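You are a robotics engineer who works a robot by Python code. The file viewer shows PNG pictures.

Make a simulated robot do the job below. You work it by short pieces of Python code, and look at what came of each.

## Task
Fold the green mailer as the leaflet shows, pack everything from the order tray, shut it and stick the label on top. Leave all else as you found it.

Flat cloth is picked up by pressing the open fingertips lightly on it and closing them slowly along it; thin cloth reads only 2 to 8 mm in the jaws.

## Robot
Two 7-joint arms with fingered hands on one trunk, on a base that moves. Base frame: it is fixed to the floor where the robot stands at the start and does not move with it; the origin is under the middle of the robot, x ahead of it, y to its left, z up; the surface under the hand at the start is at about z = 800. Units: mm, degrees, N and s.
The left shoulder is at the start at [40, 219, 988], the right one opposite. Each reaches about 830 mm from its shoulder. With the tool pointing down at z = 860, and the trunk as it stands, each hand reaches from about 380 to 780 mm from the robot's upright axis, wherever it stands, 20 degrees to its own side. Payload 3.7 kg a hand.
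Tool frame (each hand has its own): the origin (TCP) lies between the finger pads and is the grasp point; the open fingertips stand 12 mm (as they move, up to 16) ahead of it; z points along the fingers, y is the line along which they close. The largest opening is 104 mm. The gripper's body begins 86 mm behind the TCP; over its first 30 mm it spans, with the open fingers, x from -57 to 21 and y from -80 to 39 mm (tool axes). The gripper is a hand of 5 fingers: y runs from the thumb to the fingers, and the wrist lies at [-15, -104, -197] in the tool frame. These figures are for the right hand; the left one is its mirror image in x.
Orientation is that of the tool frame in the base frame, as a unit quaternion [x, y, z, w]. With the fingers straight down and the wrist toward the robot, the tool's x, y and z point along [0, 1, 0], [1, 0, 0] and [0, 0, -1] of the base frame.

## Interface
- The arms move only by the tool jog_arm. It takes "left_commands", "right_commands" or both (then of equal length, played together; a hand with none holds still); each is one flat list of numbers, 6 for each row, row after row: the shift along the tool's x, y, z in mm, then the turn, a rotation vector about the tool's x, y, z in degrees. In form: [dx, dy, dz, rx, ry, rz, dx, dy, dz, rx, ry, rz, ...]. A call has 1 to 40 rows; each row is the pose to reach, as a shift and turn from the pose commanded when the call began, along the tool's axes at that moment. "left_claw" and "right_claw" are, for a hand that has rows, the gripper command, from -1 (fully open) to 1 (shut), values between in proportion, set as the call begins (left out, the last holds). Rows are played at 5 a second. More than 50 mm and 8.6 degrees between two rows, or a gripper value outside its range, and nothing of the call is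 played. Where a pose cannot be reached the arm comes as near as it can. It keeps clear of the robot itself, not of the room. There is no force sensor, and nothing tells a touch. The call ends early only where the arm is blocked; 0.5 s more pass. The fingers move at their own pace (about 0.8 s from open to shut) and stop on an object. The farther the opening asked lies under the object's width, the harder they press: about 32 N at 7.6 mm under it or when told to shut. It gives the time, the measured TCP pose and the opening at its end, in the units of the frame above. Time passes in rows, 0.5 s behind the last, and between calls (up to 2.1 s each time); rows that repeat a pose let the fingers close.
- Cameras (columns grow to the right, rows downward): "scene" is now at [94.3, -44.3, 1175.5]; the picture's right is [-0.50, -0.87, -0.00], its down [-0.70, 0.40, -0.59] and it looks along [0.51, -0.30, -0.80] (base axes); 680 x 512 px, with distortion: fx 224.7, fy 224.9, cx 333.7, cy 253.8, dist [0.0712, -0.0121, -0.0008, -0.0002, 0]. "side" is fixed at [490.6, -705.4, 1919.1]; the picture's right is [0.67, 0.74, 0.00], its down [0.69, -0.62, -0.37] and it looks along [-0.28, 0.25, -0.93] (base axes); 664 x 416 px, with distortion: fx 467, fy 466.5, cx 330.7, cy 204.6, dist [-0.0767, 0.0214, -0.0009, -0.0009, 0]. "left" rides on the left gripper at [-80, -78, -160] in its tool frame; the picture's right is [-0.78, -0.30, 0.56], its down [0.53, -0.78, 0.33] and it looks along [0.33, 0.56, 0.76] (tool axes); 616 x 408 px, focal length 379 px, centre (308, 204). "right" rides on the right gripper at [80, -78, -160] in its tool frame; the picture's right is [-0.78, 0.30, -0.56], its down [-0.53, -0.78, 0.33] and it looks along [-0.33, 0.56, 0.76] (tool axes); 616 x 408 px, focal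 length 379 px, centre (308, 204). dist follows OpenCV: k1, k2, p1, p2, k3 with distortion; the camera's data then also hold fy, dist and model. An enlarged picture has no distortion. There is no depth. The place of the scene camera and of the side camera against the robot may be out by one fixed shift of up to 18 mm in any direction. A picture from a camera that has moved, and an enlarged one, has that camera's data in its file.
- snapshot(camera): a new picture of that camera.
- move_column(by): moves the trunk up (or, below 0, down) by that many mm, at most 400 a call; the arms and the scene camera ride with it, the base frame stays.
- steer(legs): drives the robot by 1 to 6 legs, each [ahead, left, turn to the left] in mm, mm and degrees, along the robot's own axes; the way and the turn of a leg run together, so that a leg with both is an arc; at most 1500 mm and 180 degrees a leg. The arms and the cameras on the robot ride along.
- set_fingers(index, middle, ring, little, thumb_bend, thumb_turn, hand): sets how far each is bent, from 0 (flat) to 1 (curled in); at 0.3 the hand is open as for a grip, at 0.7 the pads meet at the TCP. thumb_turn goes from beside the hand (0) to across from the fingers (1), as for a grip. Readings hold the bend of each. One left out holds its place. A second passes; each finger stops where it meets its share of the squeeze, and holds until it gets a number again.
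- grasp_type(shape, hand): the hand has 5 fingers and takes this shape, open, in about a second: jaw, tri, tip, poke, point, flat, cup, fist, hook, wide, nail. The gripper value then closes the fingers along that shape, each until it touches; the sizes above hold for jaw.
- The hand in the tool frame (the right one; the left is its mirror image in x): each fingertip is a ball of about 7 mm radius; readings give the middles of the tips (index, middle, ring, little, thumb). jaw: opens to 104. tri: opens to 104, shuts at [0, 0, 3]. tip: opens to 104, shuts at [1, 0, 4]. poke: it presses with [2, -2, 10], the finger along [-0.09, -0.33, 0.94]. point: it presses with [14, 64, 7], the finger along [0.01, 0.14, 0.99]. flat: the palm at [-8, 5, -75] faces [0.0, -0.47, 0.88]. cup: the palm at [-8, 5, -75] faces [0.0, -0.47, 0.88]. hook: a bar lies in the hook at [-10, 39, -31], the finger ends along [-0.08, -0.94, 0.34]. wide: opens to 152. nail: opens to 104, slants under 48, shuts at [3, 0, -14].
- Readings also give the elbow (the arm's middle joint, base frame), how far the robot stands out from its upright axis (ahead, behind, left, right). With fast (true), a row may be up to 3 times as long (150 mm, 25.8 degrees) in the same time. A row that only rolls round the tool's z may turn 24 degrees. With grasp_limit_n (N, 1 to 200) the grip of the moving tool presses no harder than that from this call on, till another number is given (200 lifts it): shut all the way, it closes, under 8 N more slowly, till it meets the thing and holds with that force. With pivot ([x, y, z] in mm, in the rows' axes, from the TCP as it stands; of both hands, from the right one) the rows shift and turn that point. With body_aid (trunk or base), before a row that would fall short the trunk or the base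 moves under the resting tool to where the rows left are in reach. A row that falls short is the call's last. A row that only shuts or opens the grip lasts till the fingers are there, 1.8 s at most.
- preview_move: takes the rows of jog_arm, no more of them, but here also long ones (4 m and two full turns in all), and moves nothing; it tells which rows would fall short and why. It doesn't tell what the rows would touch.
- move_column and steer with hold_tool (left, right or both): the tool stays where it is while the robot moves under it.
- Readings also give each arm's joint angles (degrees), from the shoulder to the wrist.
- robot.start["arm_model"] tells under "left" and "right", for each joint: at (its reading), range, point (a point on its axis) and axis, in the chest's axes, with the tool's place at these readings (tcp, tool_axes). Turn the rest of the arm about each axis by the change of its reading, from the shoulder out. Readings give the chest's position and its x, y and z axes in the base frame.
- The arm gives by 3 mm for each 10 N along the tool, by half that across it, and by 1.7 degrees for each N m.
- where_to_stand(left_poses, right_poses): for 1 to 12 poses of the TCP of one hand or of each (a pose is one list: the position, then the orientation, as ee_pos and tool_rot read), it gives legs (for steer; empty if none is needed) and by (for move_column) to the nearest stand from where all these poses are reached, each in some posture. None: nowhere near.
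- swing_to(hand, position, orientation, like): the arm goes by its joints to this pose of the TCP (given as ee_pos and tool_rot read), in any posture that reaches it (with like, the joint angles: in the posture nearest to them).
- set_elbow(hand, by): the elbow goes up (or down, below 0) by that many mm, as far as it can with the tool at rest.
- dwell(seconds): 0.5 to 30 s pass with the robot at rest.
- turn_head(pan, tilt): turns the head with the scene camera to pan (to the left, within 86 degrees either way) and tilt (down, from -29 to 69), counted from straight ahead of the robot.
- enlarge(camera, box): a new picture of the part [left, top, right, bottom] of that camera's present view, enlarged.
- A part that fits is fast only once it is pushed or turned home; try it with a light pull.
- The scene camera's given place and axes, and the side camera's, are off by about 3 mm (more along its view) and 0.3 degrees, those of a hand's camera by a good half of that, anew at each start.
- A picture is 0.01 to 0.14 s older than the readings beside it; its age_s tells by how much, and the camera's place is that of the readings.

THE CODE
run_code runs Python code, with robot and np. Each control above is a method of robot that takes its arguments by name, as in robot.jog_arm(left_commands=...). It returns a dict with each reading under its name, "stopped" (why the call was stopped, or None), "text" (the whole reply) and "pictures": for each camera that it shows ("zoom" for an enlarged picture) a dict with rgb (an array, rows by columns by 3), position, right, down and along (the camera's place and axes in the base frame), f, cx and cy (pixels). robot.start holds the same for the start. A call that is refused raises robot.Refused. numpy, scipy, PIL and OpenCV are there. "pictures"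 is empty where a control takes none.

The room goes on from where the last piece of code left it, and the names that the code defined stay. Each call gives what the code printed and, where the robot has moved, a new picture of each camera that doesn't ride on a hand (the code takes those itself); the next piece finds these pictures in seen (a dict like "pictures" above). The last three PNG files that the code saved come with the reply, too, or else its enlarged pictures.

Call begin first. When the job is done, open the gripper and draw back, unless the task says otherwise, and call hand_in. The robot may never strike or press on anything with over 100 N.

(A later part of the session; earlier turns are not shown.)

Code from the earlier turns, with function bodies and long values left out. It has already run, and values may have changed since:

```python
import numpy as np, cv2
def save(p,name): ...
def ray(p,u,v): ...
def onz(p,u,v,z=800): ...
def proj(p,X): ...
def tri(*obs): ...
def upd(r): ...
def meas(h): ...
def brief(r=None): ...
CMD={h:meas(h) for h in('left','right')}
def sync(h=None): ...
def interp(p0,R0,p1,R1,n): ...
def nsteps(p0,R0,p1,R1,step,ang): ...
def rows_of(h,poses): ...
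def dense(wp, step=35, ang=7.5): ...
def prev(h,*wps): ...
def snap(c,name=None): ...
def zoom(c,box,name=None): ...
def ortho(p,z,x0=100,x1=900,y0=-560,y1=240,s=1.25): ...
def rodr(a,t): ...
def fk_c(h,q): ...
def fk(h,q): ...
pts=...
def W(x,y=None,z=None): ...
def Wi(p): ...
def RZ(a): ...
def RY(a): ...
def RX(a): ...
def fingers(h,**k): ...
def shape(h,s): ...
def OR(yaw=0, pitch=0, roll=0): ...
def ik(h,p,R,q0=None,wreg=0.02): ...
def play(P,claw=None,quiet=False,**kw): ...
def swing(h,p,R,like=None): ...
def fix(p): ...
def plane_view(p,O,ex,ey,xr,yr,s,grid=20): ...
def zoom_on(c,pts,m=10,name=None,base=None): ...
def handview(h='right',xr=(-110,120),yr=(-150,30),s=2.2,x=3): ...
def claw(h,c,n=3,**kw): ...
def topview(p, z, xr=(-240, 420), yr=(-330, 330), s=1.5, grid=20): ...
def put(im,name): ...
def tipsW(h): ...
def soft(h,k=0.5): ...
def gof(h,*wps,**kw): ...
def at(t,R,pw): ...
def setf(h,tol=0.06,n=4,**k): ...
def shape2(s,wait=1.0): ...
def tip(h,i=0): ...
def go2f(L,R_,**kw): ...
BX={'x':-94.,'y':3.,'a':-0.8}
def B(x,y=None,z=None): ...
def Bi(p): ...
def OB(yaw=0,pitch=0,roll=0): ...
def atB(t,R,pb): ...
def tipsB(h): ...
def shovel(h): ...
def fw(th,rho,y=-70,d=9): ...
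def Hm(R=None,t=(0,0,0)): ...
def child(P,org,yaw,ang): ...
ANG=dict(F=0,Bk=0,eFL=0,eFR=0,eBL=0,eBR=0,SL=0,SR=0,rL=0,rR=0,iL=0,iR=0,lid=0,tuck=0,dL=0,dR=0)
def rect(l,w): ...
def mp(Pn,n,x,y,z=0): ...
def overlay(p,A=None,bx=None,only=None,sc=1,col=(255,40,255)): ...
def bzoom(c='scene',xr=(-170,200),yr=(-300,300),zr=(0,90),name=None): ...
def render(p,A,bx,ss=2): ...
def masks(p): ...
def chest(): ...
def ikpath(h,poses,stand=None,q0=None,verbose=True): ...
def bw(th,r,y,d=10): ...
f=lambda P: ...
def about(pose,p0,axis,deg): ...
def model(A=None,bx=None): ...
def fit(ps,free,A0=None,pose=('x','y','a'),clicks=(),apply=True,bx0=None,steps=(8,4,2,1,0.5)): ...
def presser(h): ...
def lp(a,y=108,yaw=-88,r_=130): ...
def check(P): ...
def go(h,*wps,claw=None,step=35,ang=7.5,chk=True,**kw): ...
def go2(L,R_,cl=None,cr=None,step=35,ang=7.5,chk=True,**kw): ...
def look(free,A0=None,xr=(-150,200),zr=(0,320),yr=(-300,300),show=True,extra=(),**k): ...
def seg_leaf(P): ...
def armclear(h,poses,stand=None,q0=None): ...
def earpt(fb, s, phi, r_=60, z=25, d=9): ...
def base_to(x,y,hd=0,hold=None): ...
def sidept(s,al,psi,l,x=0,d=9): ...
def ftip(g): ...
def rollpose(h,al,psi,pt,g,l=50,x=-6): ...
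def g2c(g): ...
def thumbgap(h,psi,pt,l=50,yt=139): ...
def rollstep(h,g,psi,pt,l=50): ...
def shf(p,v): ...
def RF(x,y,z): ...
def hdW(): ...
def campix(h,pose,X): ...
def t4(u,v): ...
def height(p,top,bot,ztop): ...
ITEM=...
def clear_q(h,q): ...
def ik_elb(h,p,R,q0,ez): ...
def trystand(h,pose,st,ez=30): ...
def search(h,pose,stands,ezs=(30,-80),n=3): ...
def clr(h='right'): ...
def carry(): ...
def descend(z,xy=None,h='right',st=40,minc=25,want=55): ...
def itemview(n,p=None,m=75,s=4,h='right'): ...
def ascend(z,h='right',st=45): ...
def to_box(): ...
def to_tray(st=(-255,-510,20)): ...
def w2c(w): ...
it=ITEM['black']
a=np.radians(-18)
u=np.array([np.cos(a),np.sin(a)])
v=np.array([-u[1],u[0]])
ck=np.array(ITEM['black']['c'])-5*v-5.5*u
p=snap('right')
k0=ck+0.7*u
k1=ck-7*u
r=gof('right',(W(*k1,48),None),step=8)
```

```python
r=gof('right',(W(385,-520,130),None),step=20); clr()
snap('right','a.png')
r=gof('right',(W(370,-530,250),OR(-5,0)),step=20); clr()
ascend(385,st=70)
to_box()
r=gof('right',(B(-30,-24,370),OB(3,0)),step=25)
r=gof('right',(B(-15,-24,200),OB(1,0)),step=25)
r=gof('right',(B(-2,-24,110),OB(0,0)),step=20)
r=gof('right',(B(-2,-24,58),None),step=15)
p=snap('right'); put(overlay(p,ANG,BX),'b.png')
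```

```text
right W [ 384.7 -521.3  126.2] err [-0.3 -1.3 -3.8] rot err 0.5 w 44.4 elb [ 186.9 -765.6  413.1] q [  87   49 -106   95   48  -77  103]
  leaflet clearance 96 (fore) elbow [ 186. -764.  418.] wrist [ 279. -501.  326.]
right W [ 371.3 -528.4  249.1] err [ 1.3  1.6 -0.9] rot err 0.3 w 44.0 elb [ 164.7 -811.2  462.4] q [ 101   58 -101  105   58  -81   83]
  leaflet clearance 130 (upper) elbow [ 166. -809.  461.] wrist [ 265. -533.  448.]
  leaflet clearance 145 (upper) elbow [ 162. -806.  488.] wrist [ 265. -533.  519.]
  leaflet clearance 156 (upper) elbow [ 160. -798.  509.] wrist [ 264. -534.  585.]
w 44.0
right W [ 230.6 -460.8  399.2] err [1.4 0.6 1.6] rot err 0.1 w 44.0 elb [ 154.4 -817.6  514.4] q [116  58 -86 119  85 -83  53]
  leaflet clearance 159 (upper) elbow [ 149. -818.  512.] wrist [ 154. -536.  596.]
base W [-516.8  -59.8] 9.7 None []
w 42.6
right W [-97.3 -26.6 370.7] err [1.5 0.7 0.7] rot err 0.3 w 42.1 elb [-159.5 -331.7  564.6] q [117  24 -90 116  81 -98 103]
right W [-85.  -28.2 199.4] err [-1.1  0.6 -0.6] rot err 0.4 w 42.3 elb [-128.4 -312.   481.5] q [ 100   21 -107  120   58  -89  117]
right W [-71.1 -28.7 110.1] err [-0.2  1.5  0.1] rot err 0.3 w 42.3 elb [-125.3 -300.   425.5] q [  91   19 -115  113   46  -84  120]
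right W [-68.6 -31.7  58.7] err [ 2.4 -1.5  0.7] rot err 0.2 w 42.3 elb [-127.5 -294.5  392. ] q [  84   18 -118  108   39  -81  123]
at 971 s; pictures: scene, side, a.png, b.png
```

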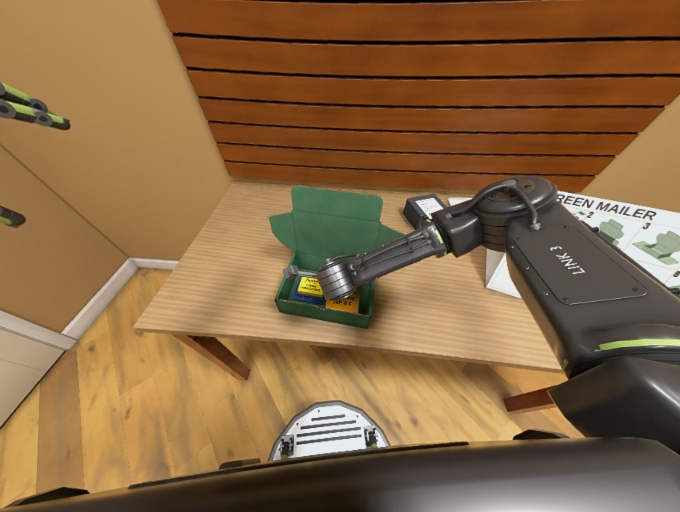

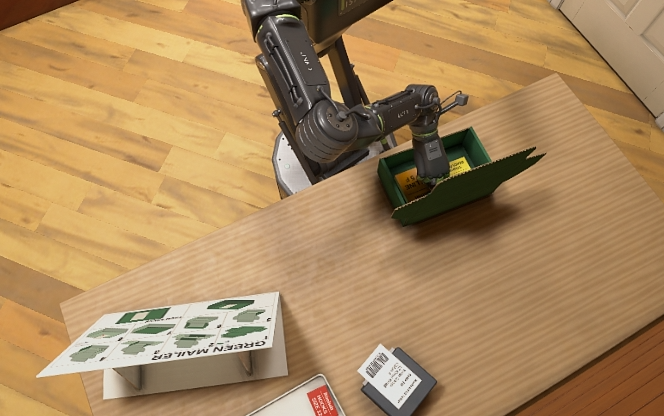

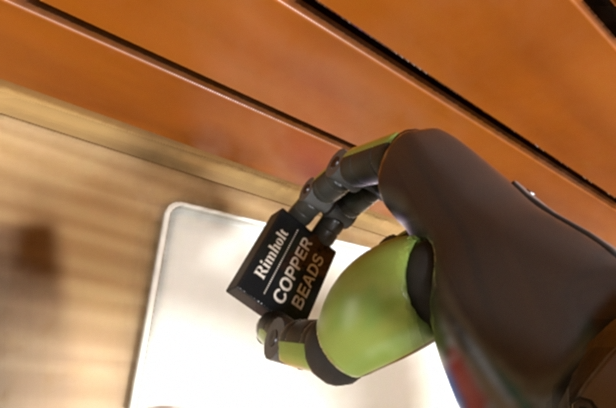

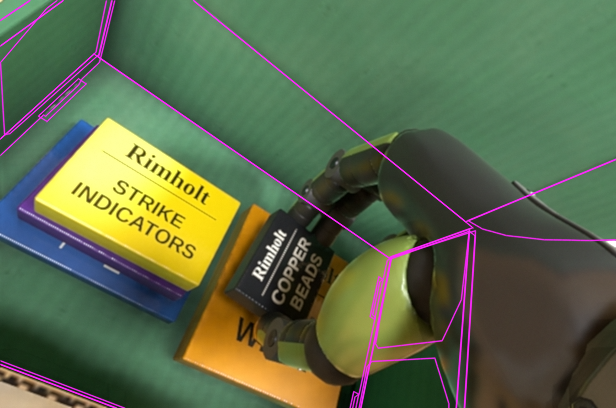

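```python
r=gof('right',(B(-2,-23,46),None),step=6,quiet=True)
r=gof('right',(B(-2,-23,39),None),step=3)
snap('right','a.png')
r=claw('right',w2c(62),n=5); print(r['right_width'])
snap('right','b.png')
r=gof('right',(B(-2,-23,120),None),step=20)
r=gof('right',(B(-40,-40,230),None),step=25)
snap('right','c.png')
stands=[(-255,y,hd,430) for y in (-380,-440,-510) for hd in (10,20,32)]
for yw in (45,60,75,88): 
    print(yw); search('right',(W(232,-510,15),OR(yw,0)),stands,n=2)
for x in (320,340,360):
    print(x); search('right',(W(x,-510,15),OR(-2,0)),stands,n=2)
```

```text
right W [-71.6 -28.6  38.9] err [-0.7  0.6 -0.1] rot err 0.0 w 42.3 elb [-126.9 -287.6  382.3] q [  83   16 -121  105   38  -79  124]
63.5
right W [-71.6 -29.4 120.7] err [-0.8 -0.2  0.7] rot err 0.1 w 63.1 elb [-124.4 -302.5  429.2] q [  90   20 -114  114   46  -85  120]
right W [-109.3  -44.6  229.7] err [ 1.1 -2.4 -0.3] rot err 0.1 w 63.1 elb [-132.9 -323.4  495.8] q [ 102   23 -104  126   61  -94  120]
45
    (-10, 'cam', (-255, -380, 20, 430), [95, 63, -143, 110, 12, -20, 81], [95.0, -780.0, 428.0])
    (-10, 'cam', (-255, -380, 32, 430), [94, 85, -143, 116, 11, -22, 74], [94.0, -790.0, 418.0])
60
    (-14, 'cam', (-255, -380, 10, 430), [95, 46, -143, 98, 73, -4, 15], [85.0, -765.0, 435.0])
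    (-14, 'cam', (-255, -380, 10, 430), [65, 57, -98, 98, 77, -26, -8], [32.0, -811.0, 350.0])
75
    (5, 'cam', (-255, -380, 10, 430), [93, 46, -140, 91, 153, -14, -77], [87.0, -762.0, 429.0])
    (5, 'cam', (-255, -380, 20, 430), [95, 61, -143, 99, 141, -11, -70], [103.0, -772.0, 431.0])
88
    (25, 'cam', (-255, -380, 10, 430), [92, 43, -139, 85, 160, -26, -94], [94.0, -750.0, 426.0])
    (25, 'cam', (-255, -380, 20, 430), [95, 59, -143, 94, 156, -22, -92], [112.0, -759.0, 432.0])
320
    (28, 'fore', (-255, -510, 32, 430), [68, 53, -103, 101, 29, -68, 106], [182.0, -779.0, 350.0])
    (26, 'fore', (-255, -510, 32, 430), [95, 41, -143, 101, 36, -56, 128], [209.0, -711.0, 437.0])
340
    (42, 'fore', (-255, -510, 32, 430), [68, 53, -102, 97, 30, -66, 103], [183.0, -775.0, 350.0])
    (41, 'fore', (-255, -510, 32, 430), [95, 41, -143, 97, 38, -52, 126], [209.0, -709.0, 437.0])
360
    (56, 'fore', (-255, -510, 32, 430), [95, 40, -143, 93, 40, -49, 123], [209.0, -706.0, 436.0])
    (56, 'fore', (-255, -510, 32, 430), [68, 52, -101, 93, 32, -63, 100], [185.0, -771.0, 350.0])
at 979 s; pictures: scene, side, a.png, b.png, c.png
```

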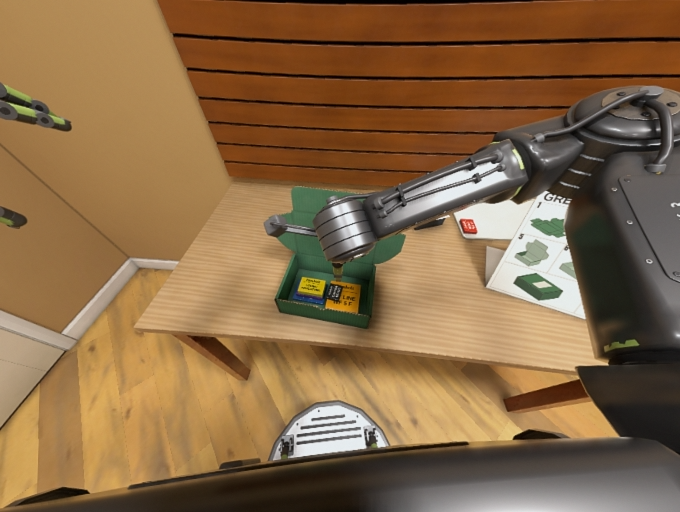

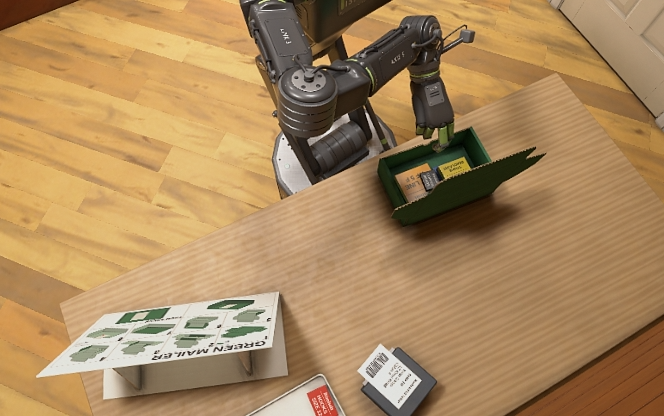

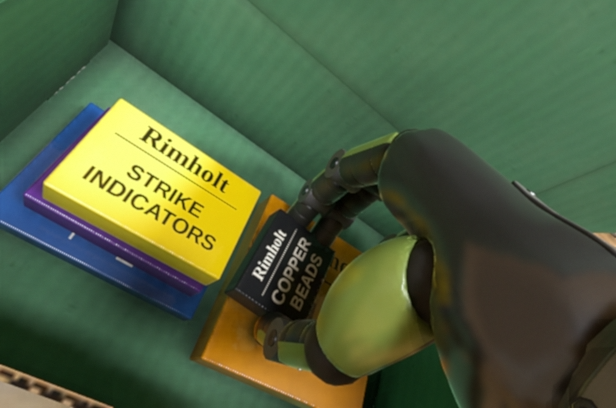

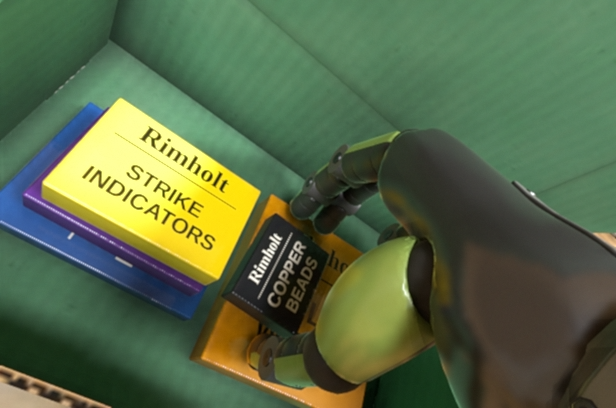

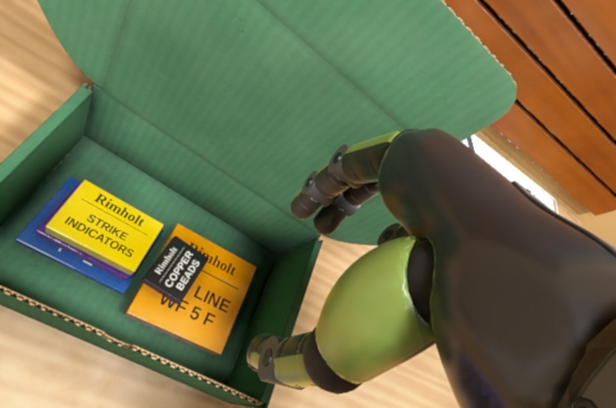

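```python
to_tray((-255,-510,30))
shape('right','wide')
r=gof('right',(W(375,-510,330),OR(2,0)),claw=-1,step=25); clr()
print(r['right_width'],r['right_fingertips'])
descend(110,xy=(365,-510),st=60)
p=snap('right','a.png'); put(itemview('red',p,m=70,s=5),'b.png'); put(topview(p,13,(200,340),(-580,-450),6,10),'c.png')
```

```text
right W [-107.5  -42.5  386.2] err [2.3 0.9 1.2] rot err 0.1 w 63.1 elb [-167.  -340.4  579.5] q [ 119   25  -89  118   84 -100  106]
right W [ -48.5 -179.7  403.9] err [-0.4 -1.1 -1.5] rot err 0.3 w 63.1 elb [-231.2 -493.   515.2] q [115  58 -85 119  85 -84  53]
base W [-247.7 -504.5] 30.6 None []
  leaflet clearance 158 (upper) elbow [ 169. -810.  515.] wrist [ 158. -530.  603.]
right W [ 373.6 -508.3  332.2] err [-1.4  1.7  2.2] rot err 0.2 w 151.3 elb [ 179.8 -801.4  489.7] q [107  57 -94 102  66 -87  73]
  leaflet clearance 147 (upper) elbow [ 179. -802.  489.] wrist [ 268. -526.  532.]
151.3 [[5.7, 83.2, -14.4], [-11.2, 83.2, -13.3], [-28.1, 83.9, -17.2], [-44.8, 77.0, -37.3], [0.2, -83.1, -15.2]]
  leaflet clearance 133 (upper) elbow [ 179. -810.  465.] wrist [ 258. -527.  471.]
  leaflet clearance 123 (upper) elbow [ 182. -807.  446.] wrist [ 259. -526.  411.]
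  leaflet clearance 88 (wrist) elbow [ 184. -802.  425.] wrist [ 259. -528.  351.]
  leaflet clearance 68 (wrist) elbow [ 186. -794.  407.] wrist [ 260. -527.  310.]
  leaflet clearance 68 (wrist) elbow [ 186. -794.  407.] wrist [ 259. -527.  310.]
at [ 365.  -508.9  111. ] [  82.   56. -104.  102.   42.  -67.   91.]
at 996 s; pictures: scene, side, a.png, b.png, c.png
```

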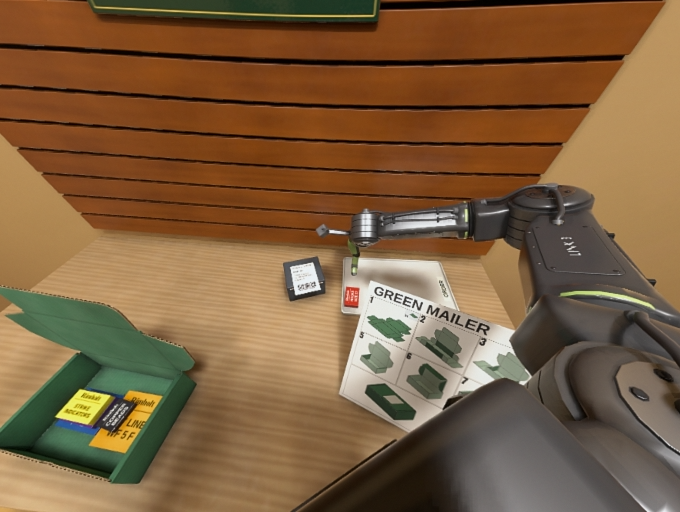

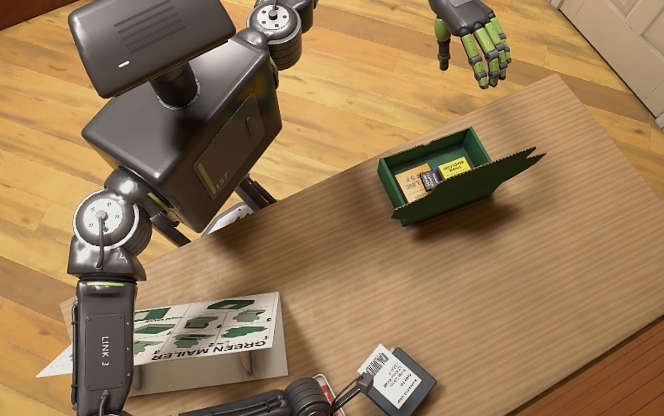

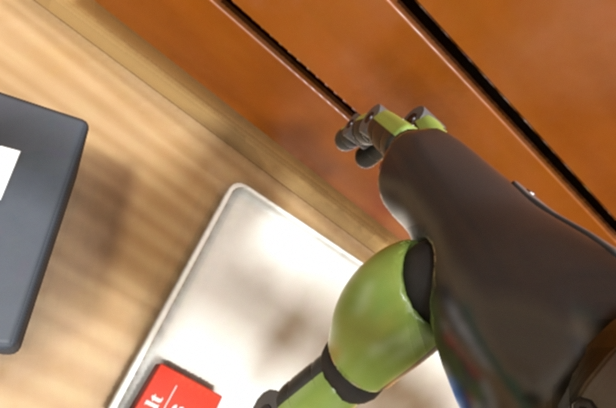

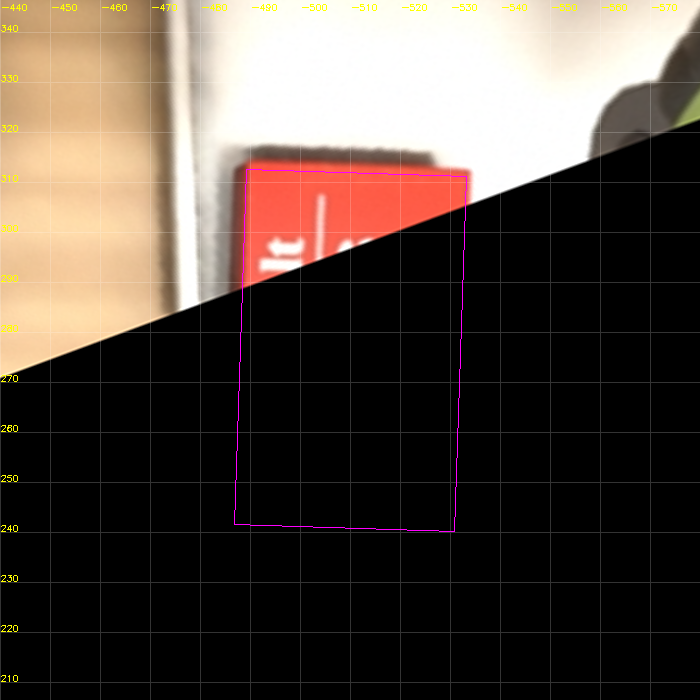

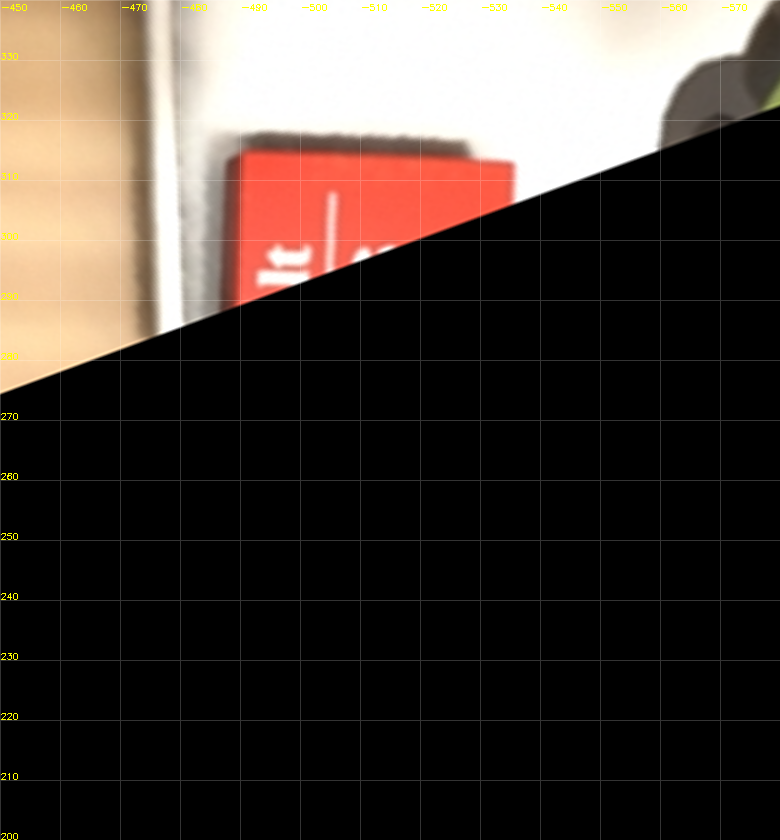

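```python
r=gof('right',(W(345,-510,60),OR(0,0)),step=15,quiet=True); clr()
r=gof('right',(W(335,-510,22),None),step=12,quiet=True); clr()
r=gof('right',(W(315,-510.5,18),None),step=8); clr()
print(tipsW('right'))
z=zoom_on('side',np.array([W(100,-450,0),W(330,-450,0),W(330,-650,250),W(100,-650,250)]),m=15,name='a.png')
z=zoom_on('scene',np.array([W(200,-440,0),W(420,-440,0),W(330,-650,250),W(150,-600,260)]),m=15,name='b.png')
snap('right','c.png')
```

```text
leaflet clearance 39 (wrist) elbow [ 188. -783.  386.] wrist [ 239. -522.  260.]
  leaflet clearance 37 (fore) elbow [ 186. -776.  366.] wrist [ 229. -523.  222.]
right W [ 314.9 -511.1   17.3] err [-0.1 -0.6 -0.7] rot err 0.0 w 151.3 elb [ 186.7 -780.3  366. ] q [  72   52 -109  103   29  -66  107]
  leaflet clearance 22 (wrist) elbow [ 185. -778.  365.] wrist [ 210. -526.  217.]
[[ 398.1 -505.4   31.5]
 [ 398.2 -522.3   30.4]
 [ 398.9 -539.2   34.3]
 [ 392.  -555.8   54.4]
 [ 231.9 -511.    32.7]]
at 1000 s; pictures: scene, side, a.png, b.png, c.png
```

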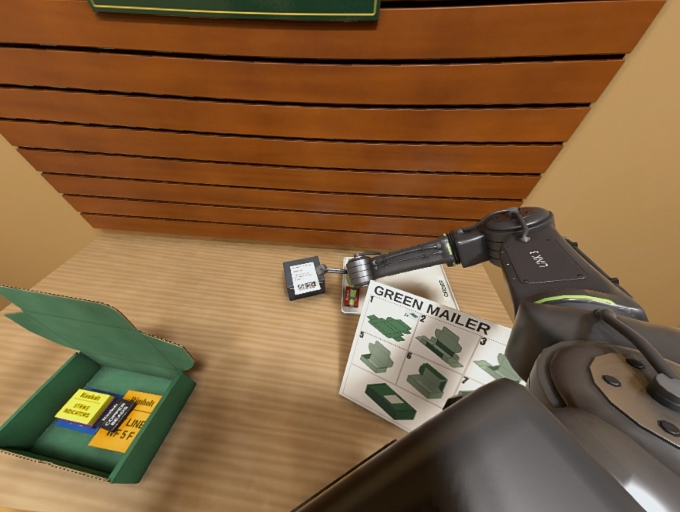

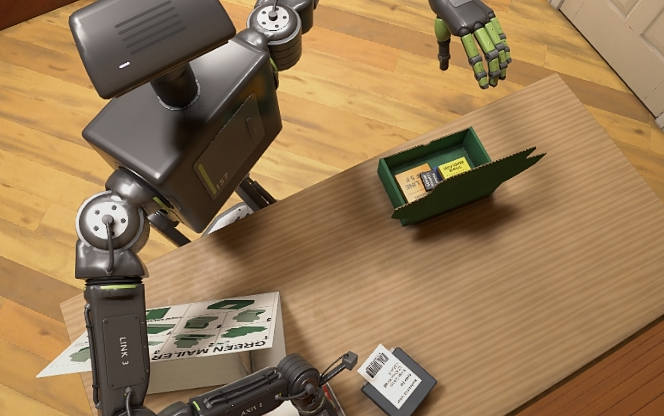

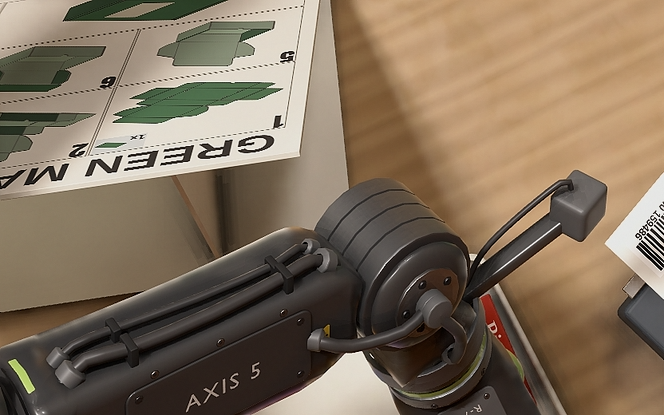

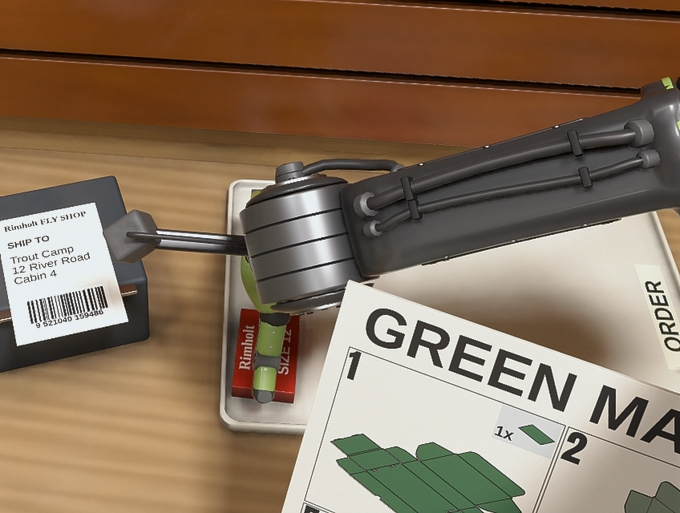

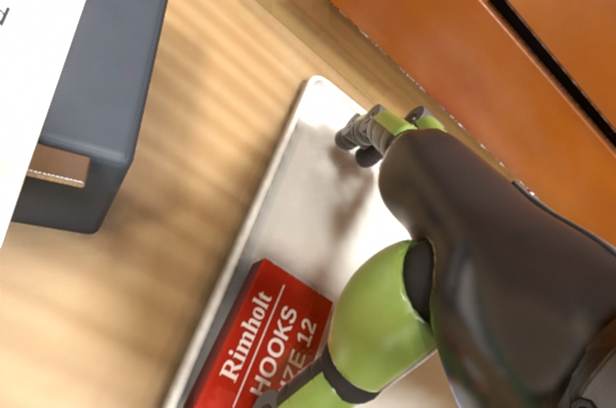

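```python
r=gof('right',(W(314.5,-510.5,8),None),step=5,quiet=True)
r=gof('right',(W(314.5,-510.5,0),None),step=4); clr(); print(tipsW('right')[[0,1,4]])
r=gof('right',(W(356,-510.5,0),None),step=5); clr(); print(tipsW('right')[[0,1,4]])
snap('right','a.png')
r=gof('right',(W(352,-510.5,4),None),(W(352,-510.5,30),None),step=8); 
r=gof('right',(W(335,-510.5,55),None),step=12); clr()
shape('right','tri'); r=claw('right',w2c(88),n=6)
p=snap('right','b.png'); ITEM['red']['c']=(317,-510.5); put(itemview('red',p,m=70,s=5),'c.png')
```

```text
right W [ 314.2 -509.5    1.1] err [-0.3  1.   1.1] rot err 0.4 w 151.3 elb [ 183.7 -775.5  353.6] q [  70   51 -109  100   27  -65  108]
  leaflet clearance 27 (fore) elbow [ 184. -772.  356.] wrist [ 210. -525.  201.]
[[ 397.5 -503.7   14.8]
 [ 397.5 -520.6   13.6]
 [ 230.1 -509.7   17.8]]
right W [ 354.6 -510.8    0.9] err [-1.4 -0.3  0.9] rot err 0.3 w 151.3 elb [ 187.5 -766.6  353.7] q [  71   49 -108   92   31  -59  102]
  leaflet clearance 55 (fore) elbow [ 187. -765.  357.] wrist [ 251. -526.  201.]
[[ 437.9 -505.    14.5]
 [ 437.9 -521.9   13.4]
 [ 270.1 -511.5   16.6]]
right W [ 352.5 -510.1   28.1] err [ 0.5  0.4 -1.9] rot err 0.3 w 151.3 elb [ 190.2 -777.   371.2] q [  74   52 -108   97   33  -62  101]
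right W [ 334.6 -511.3   56.7] err [-0.4 -0.8  1.7] rot err 0.2 w 151.3 elb [ 188.9 -786.3  379.8] q [  76   54 -106  104   34  -67  101]
  leaflet clearance 29 (wrist) elbow [ 186. -787.  383.] wrist [ 230. -526.  256.]
at 1008 s; pictures: scene, side, a.png, b.png, c.png
```

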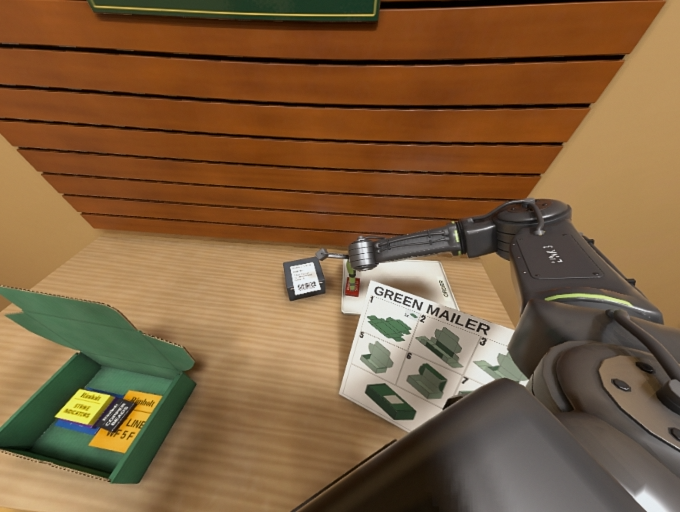

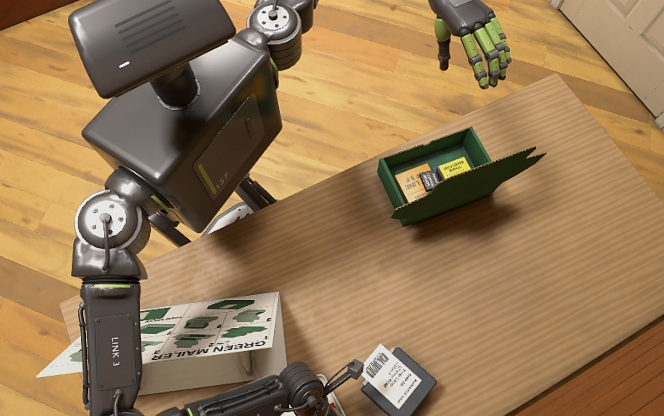

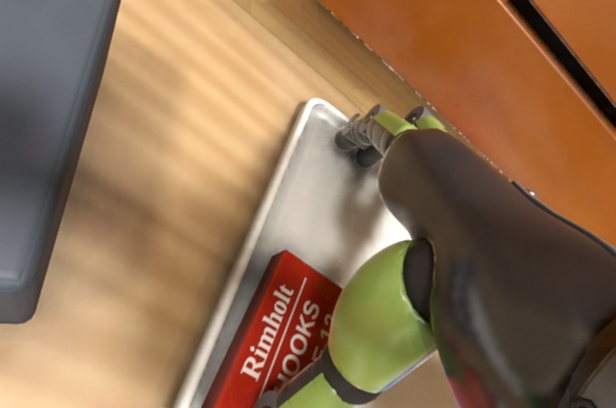

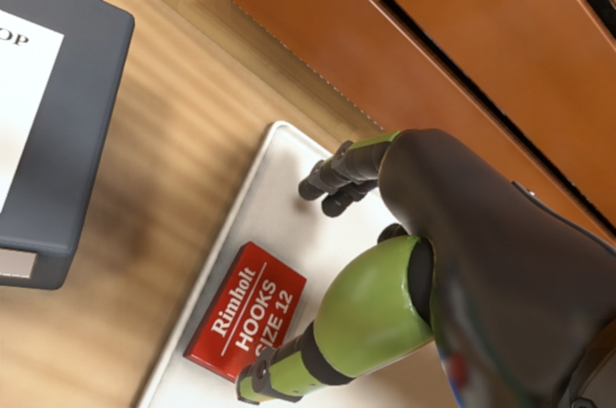

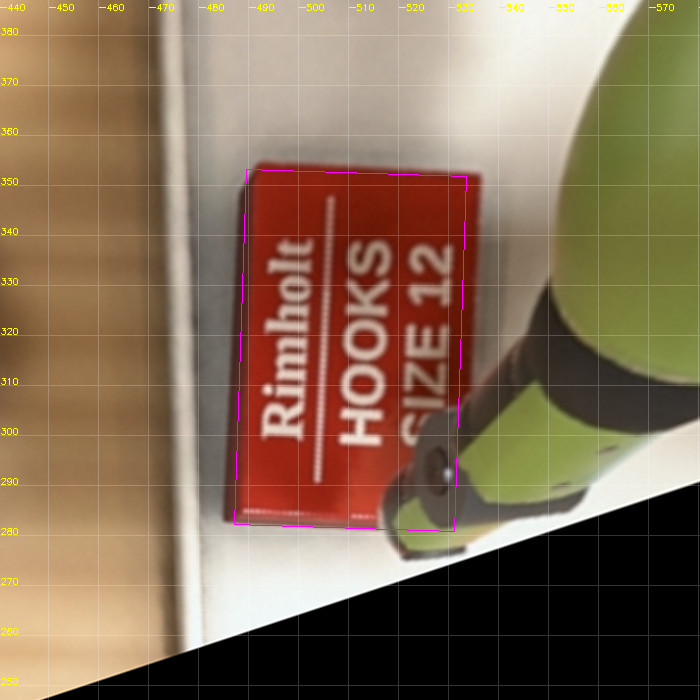

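```python
r=gof('right',(W(330,-512,38),OR(-3,0)),step=10,quiet=True); clr()
r=gof('right',(W(318.5,-512,35),None),step=8,quiet=True); clr()
r=gof('right',(W(318.5,-512,16),None),step=5); clr()
snap('right','a.png')
r=claw('right',1,n=6,grasp_limit_n=12); print(r['right_width'],tipsW('right')[[0,1,4]])
r=gof('right',(W(322,-514,32),None),(W(370,-520,50),None),step=8); print(r['right_width']); clr()
snap('right','b.png')
```

```text
leaflet clearance 28 (wrist) elbow [ 188. -776.  374.] wrist [ 223. -519.  236.]
  leaflet clearance 19 (wrist) elbow [ 187. -777.  372.] wrist [ 212. -519.  234.]
right W [ 318.7 -511.9   14.5] err [ 0.2  0.1 -1.5] rot err 0.1 w 88.6 elb [ 186.9 -775.   358.4] q [  71   51 -108  102   29  -68  110]
  leaflet clearance 25 (fore) elbow [ 186. -773.  361.] wrist [ 212. -520.  214.]
62.8 [[ 355.9 -504.2   11.1]
 [ 356.2 -522.5   12.2]
 [ 276.  -508.6   12.4]]
right W [ 371.2 -519.8   50.5] err [1.2 0.2 0.5] rot err 0.1 w 62.8 elb [ 187.  -779.2  381.3] q [  77   53 -107   96   36  -64  100]
62.8
  leaflet clearance 63 (wrist) elbow [ 188. -779.  382.] wrist [ 263. -528.  249.]
at 1016 s; pictures: scene, side, a.png, b.png
```

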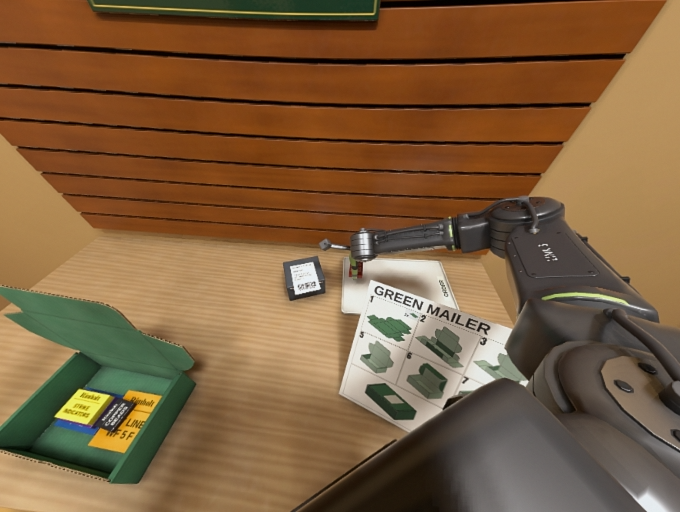

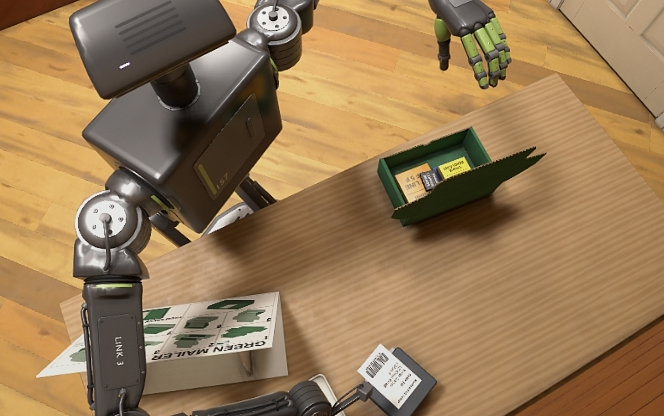

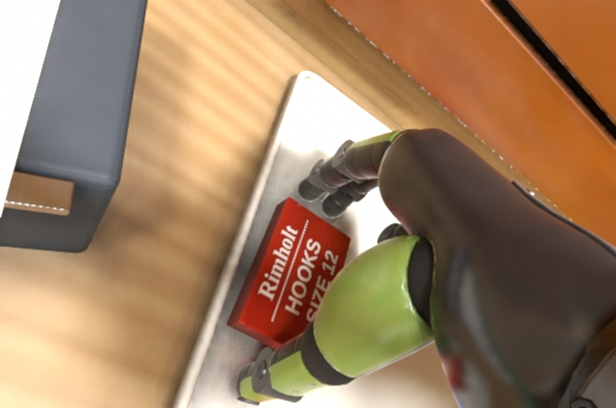

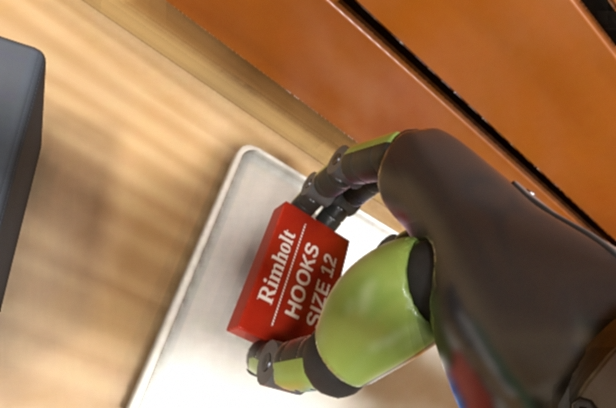

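```python
ascend(160,st=60)
LAB=[snap('right')]
ascend(385,st=80)
LAB.append(snap('right'))
dp=np.array([W(230,-260,0),W(420,-260,70),W(420,-440,70),W(230,-440,0),W(230,-440,80)])
LAB.append(zoom_on('scene',dp,m=5,name='a.png'))
LAB.append(zoom_on('side',dp,m=5,name='b.png'))
zoom_on('scene',np.array([W(228,-478,0),W(462,-478,0),W(462,-828,0),W(228,-828,0)]),m=15,name='c.png')
to_box()
```

```text
leaflet clearance 70 (wrist) elbow [ 186. -794.  411.] wrist [ 262. -529.  310.]
  leaflet clearance 97 (wrist) elbow [ 184. -803.  427.] wrist [ 263. -528.  360.]
w 62.8
  leaflet clearance 128 (upper) elbow [ 180. -809.  454.] wrist [ 261. -527.  439.]
  leaflet clearance 143 (upper) elbow [ 178. -807.  483.] wrist [ 262. -528.  519.]
  leaflet clearance 155 (upper) elbow [ 176. -799.  508.] wrist [ 263. -529.  584.]
w 62.8
right W [ 229.3 -455.4  404.3] err [-1.3 -0.3  0.7] rot err 0.3 w 62.7 elb [ 169.9 -811.4  510.7] q [113  58 -83 119  85 -85  52]
  leaflet clearance 157 (upper) elbow [ 169. -811.  512.] wrist [ 157. -533.  604.]
base W [-522.9  -60.6] 10.0 None []
w 62.7
at 1031 s; pictures: scene, side, a.png, b.png, c.png
```

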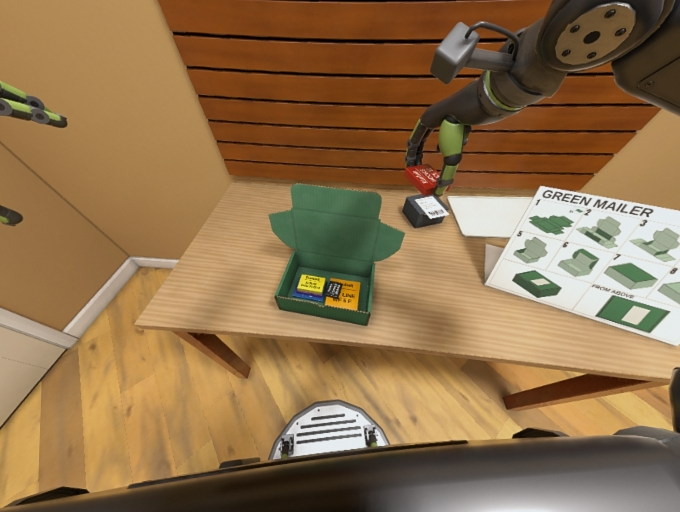

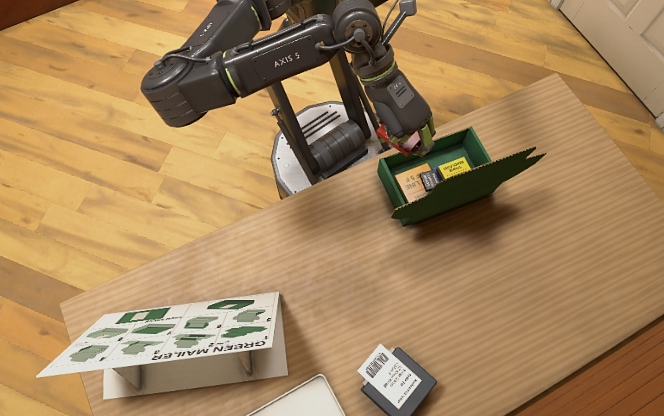

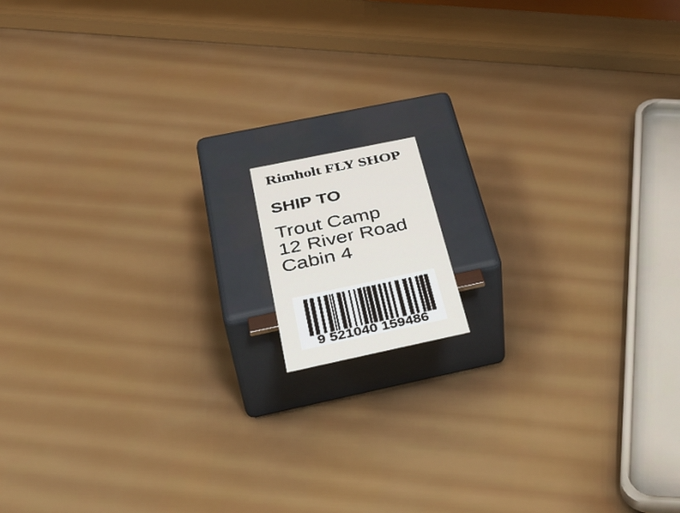

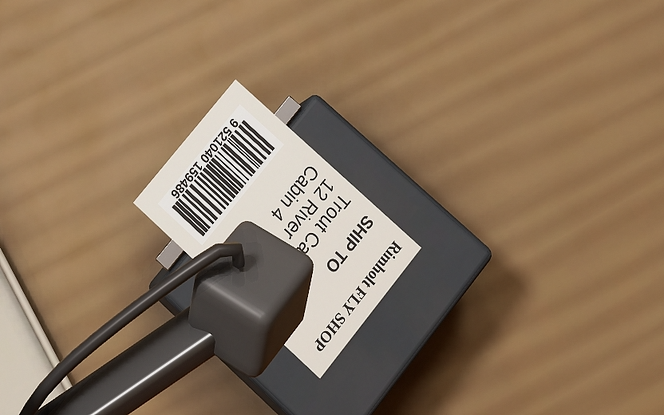

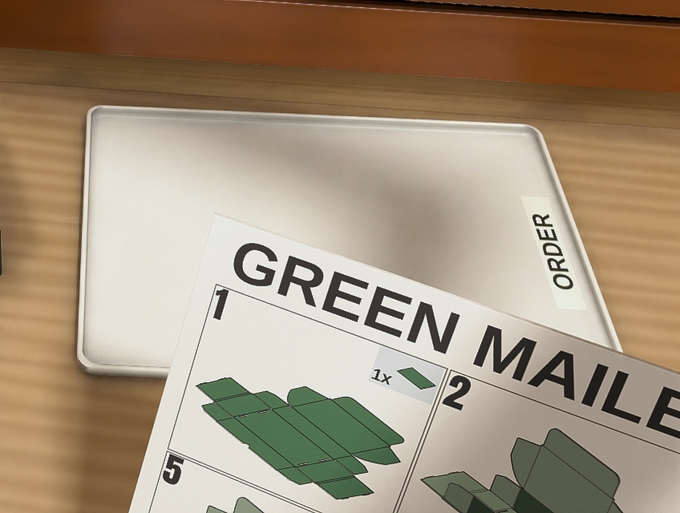

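```python
save(LAB[1],'c.png')
r=gof('right',(B(-30,-66,370),OB(3,0)),step=25)
r=gof('right',(B(-15,-66,200),OB(1,0)),step=25)
r=gof('right',(B(-2,-67,110),OB(0,0)),step=20)
r=gof('right',(B(-2,-67,62),None),step=15)
p=snap('right'); put(overlay(p,ANG,BX),'b.png')
q=topview(p,40,(-130,0),(-130,0),5,10); put(q,'a.png'); print(Wi(B(0,-40,0)),Wi(B(0,-45,0)),Wi(meas('right')[0]))
```

```text
right W [-100.6  -69.9  368.2] err [ 2.5 -0.8 -1.8] rot err 0.3 w 62.7 elb [-169.  -374.3  553.3] q [115  32 -88 122  80 -99 100]
right W [-89.5 -70.2 199.6] err [-1.3  0.5 -0.4] rot err 0.2 w 62.6 elb [-141.8 -360.7  460.3] q [  97   30 -104  125   54  -91  113]
right W [-73.9 -71.  110.6] err [1.4 2.  0.6] rot err 0.2 w 62.6 elb [-138.3 -348.6  409.7] q [  86   28 -112  118   40  -85  116]
right W [-77.4 -73.3  62.2] err [-2.  -0.3  0.2] rot err 0.1 w 62.6 elb [-139.8 -342.3  381.7] q [  82   26 -116  114   35  -82  119]
[-70.6 -46.3   0. ] [-71.1 -51.3   0. ] [-77.4 -73.3  62.2]
at 1037 s; pictures: scene, side, c.png, b.png, a.png
```

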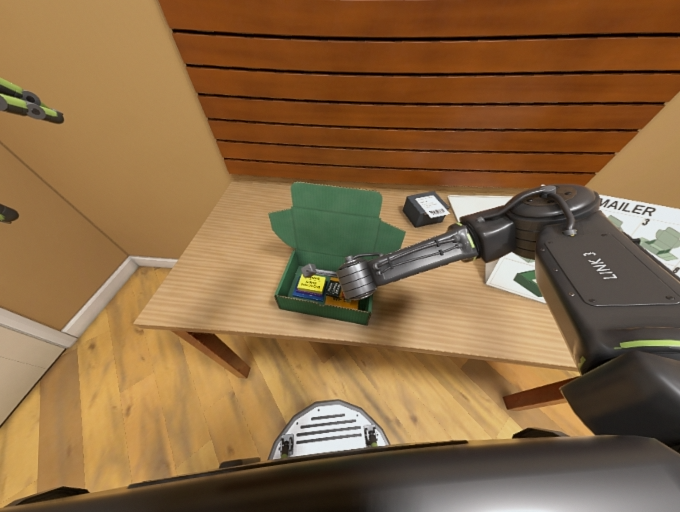

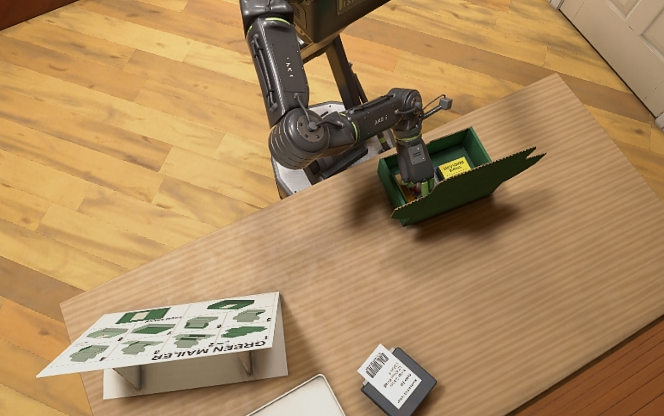

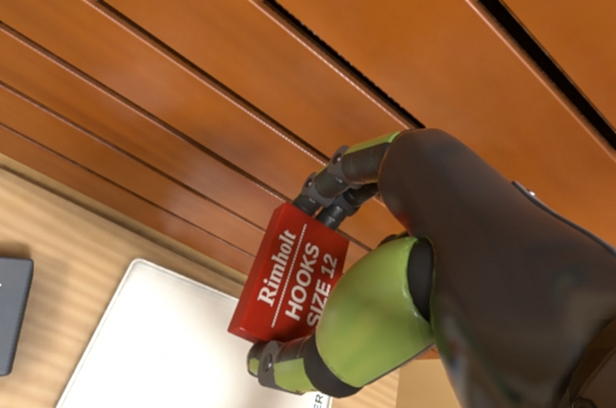

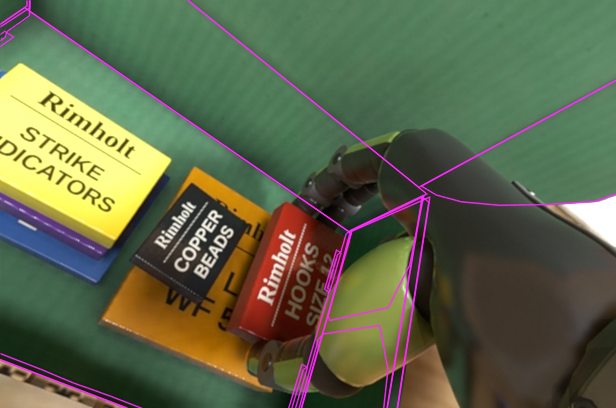

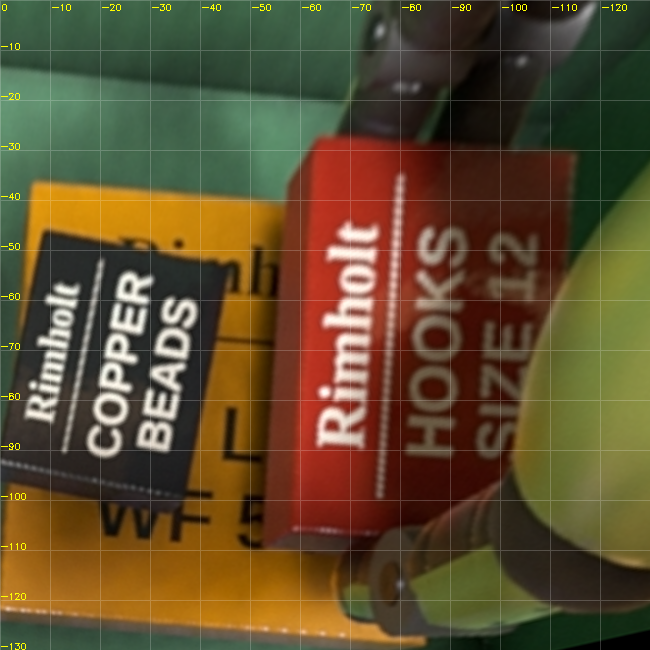

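```python
r=gof('right',(B(0,-66,46),None),step=6,quiet=True)
r=gof('right',(B(0,-66,38),None),step=3)
snap('right','a.png')
r=claw('right',w2c(80),n=5); print(r['right_width'])
r=gof('right',(B(-1,-64,120),None),step=20)
r=gof('right',(B(-50,-60,240),None),step=25)
snap('right','b.png')
r=gof('right',(B(-60,-220,330),OB(10,0)),step=25)
pts=np.array([[142,-544,262],[10,-936,260],[8,-490,5],[-134,-885,5]])
z=zoom_on('scene',np.array([W(*x) for x in pts]),m=5,name='c.png')
```

```text
right W [-71.9 -73.3  39.5] err [ 1.4 -1.2  1.5] rot err 0.0 w 62.6 elb [-140.9 -339.6  367. ] q [  79   26 -117  110   32  -80  119]
80.5
right W [-74.4 -70.4 120. ] err [-0.4 -0.3  0. ] rot err 0.2 w 80.5 elb [-138.7 -349.7  414.2] q [  89   28 -111  119   43  -86  116]
right W [-122.2  -60.8  242. ] err [0.2 0.3 2. ] rot err 0.1 w 80.5 elb [-140.2 -344.4  486.6] q [101  27 -99 130  62 -98 118]
right hand would fall short: row 7, 8 (row 7: joint 4 at its end (1 is at the shoulder); short by 23.0 mm and 1.0 degrees; the last pose is in reach with the trunk moved by -50.0 mm; with body_aid the robot looks for a place from which the rows are in reach)
Traceback (most recent call last):
  File "code133", line 8, in <module>
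    r=gof('right',(B(-60,-220,330),OB(10,0)),step=25)
  File "code20", line 5, in gof
    r=go(h,*wps,**kw); soft(h); return r
  File "code47", line 8, in go
    if chk: check(P)
            ~~~~~^^^
  File "code47", line 5, in check
    if 'fall short' in tx: print(tx.split('\n')[0]); raise RuntimeError('preview says short; nothing moved')
                                                     ^^^^^^^^^^^^^^^^^^^^^^^^^^^^^^^^^^^^^^^^^^^^^^^^^^^^^^^
RuntimeError: preview says short; nothing moved
at 1044 s; pictures: scene, side, a.png, b.png
```

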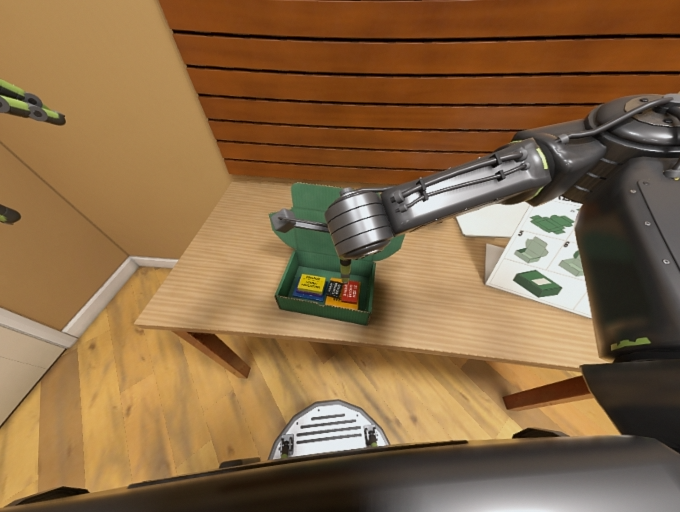

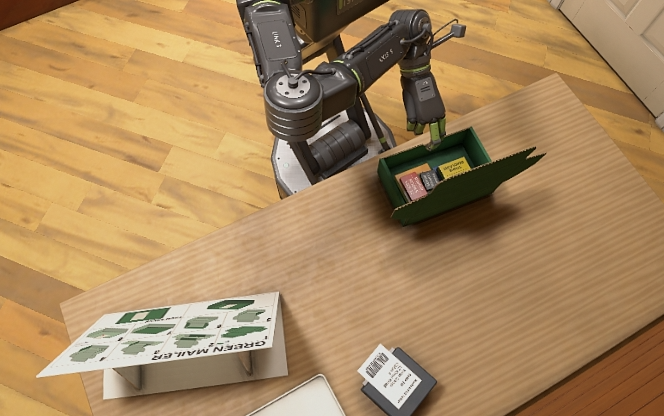

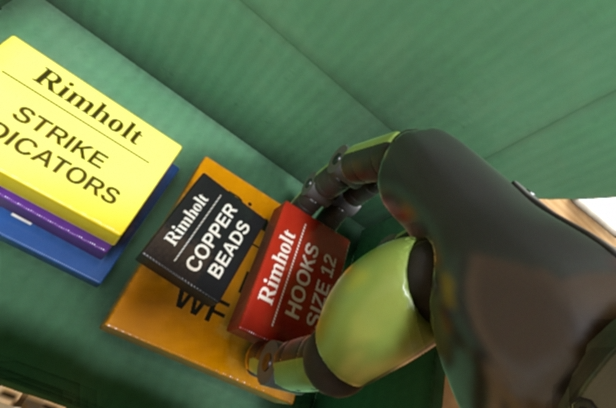

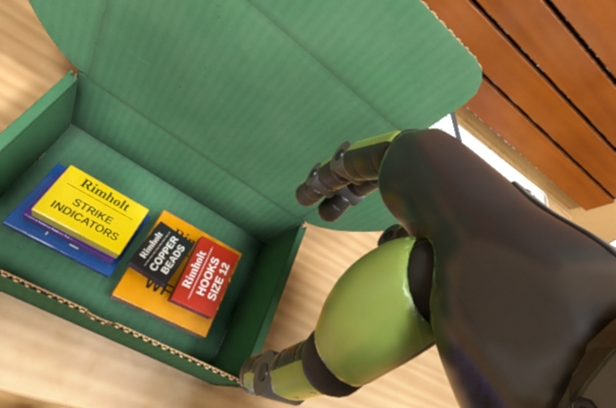

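```python
p=Wi(CMD['right'][0]); r=gof('right',(W(p[0],p[1],385),None)); r=gof('right',carry())
r=upd(robot.turn_head(pan=-45,tilt=45))
pts=np.array([[142,-544,262],[10,-936,260],[8,-490,5],[-134,-885,5]])
z=zoom_on('scene',np.array([W(*x) for x in pts]),m=3,name='a.png')
print(ANG)
```

```text
right W [-122.1  -58.3  385. ] err [0.1 2.7 0. ] rot err 0.1 w 80.5 elb [-180.8 -352.   582.9] q [122  28 -90 121  86 -99 106]
right W [ -57.9 -179.4  399.5] err [-1.8 -0.3 -1.4] rot err 0.4 w 80.5 elb [-238.6 -495.6  512.4] q [117  58 -87 120  86 -83  53]
{'F': np.float64(91.0), 'Bk': np.float64(88.0), 'eFL': 90, 'eFR': np.float64(90.0), 'eBL': 90, 'eBR': 90, 'SL': 90, 'SR': 90, 'rL': 90, 'rR': 90, 'iL': 90, 'iR': 90, 'lid': np.float64(-2.5), 'tuck': 0, 'dL': np.float64(-3.0), 'dR': 0}
at 1049 s; pictures: scene, side, a.png
```

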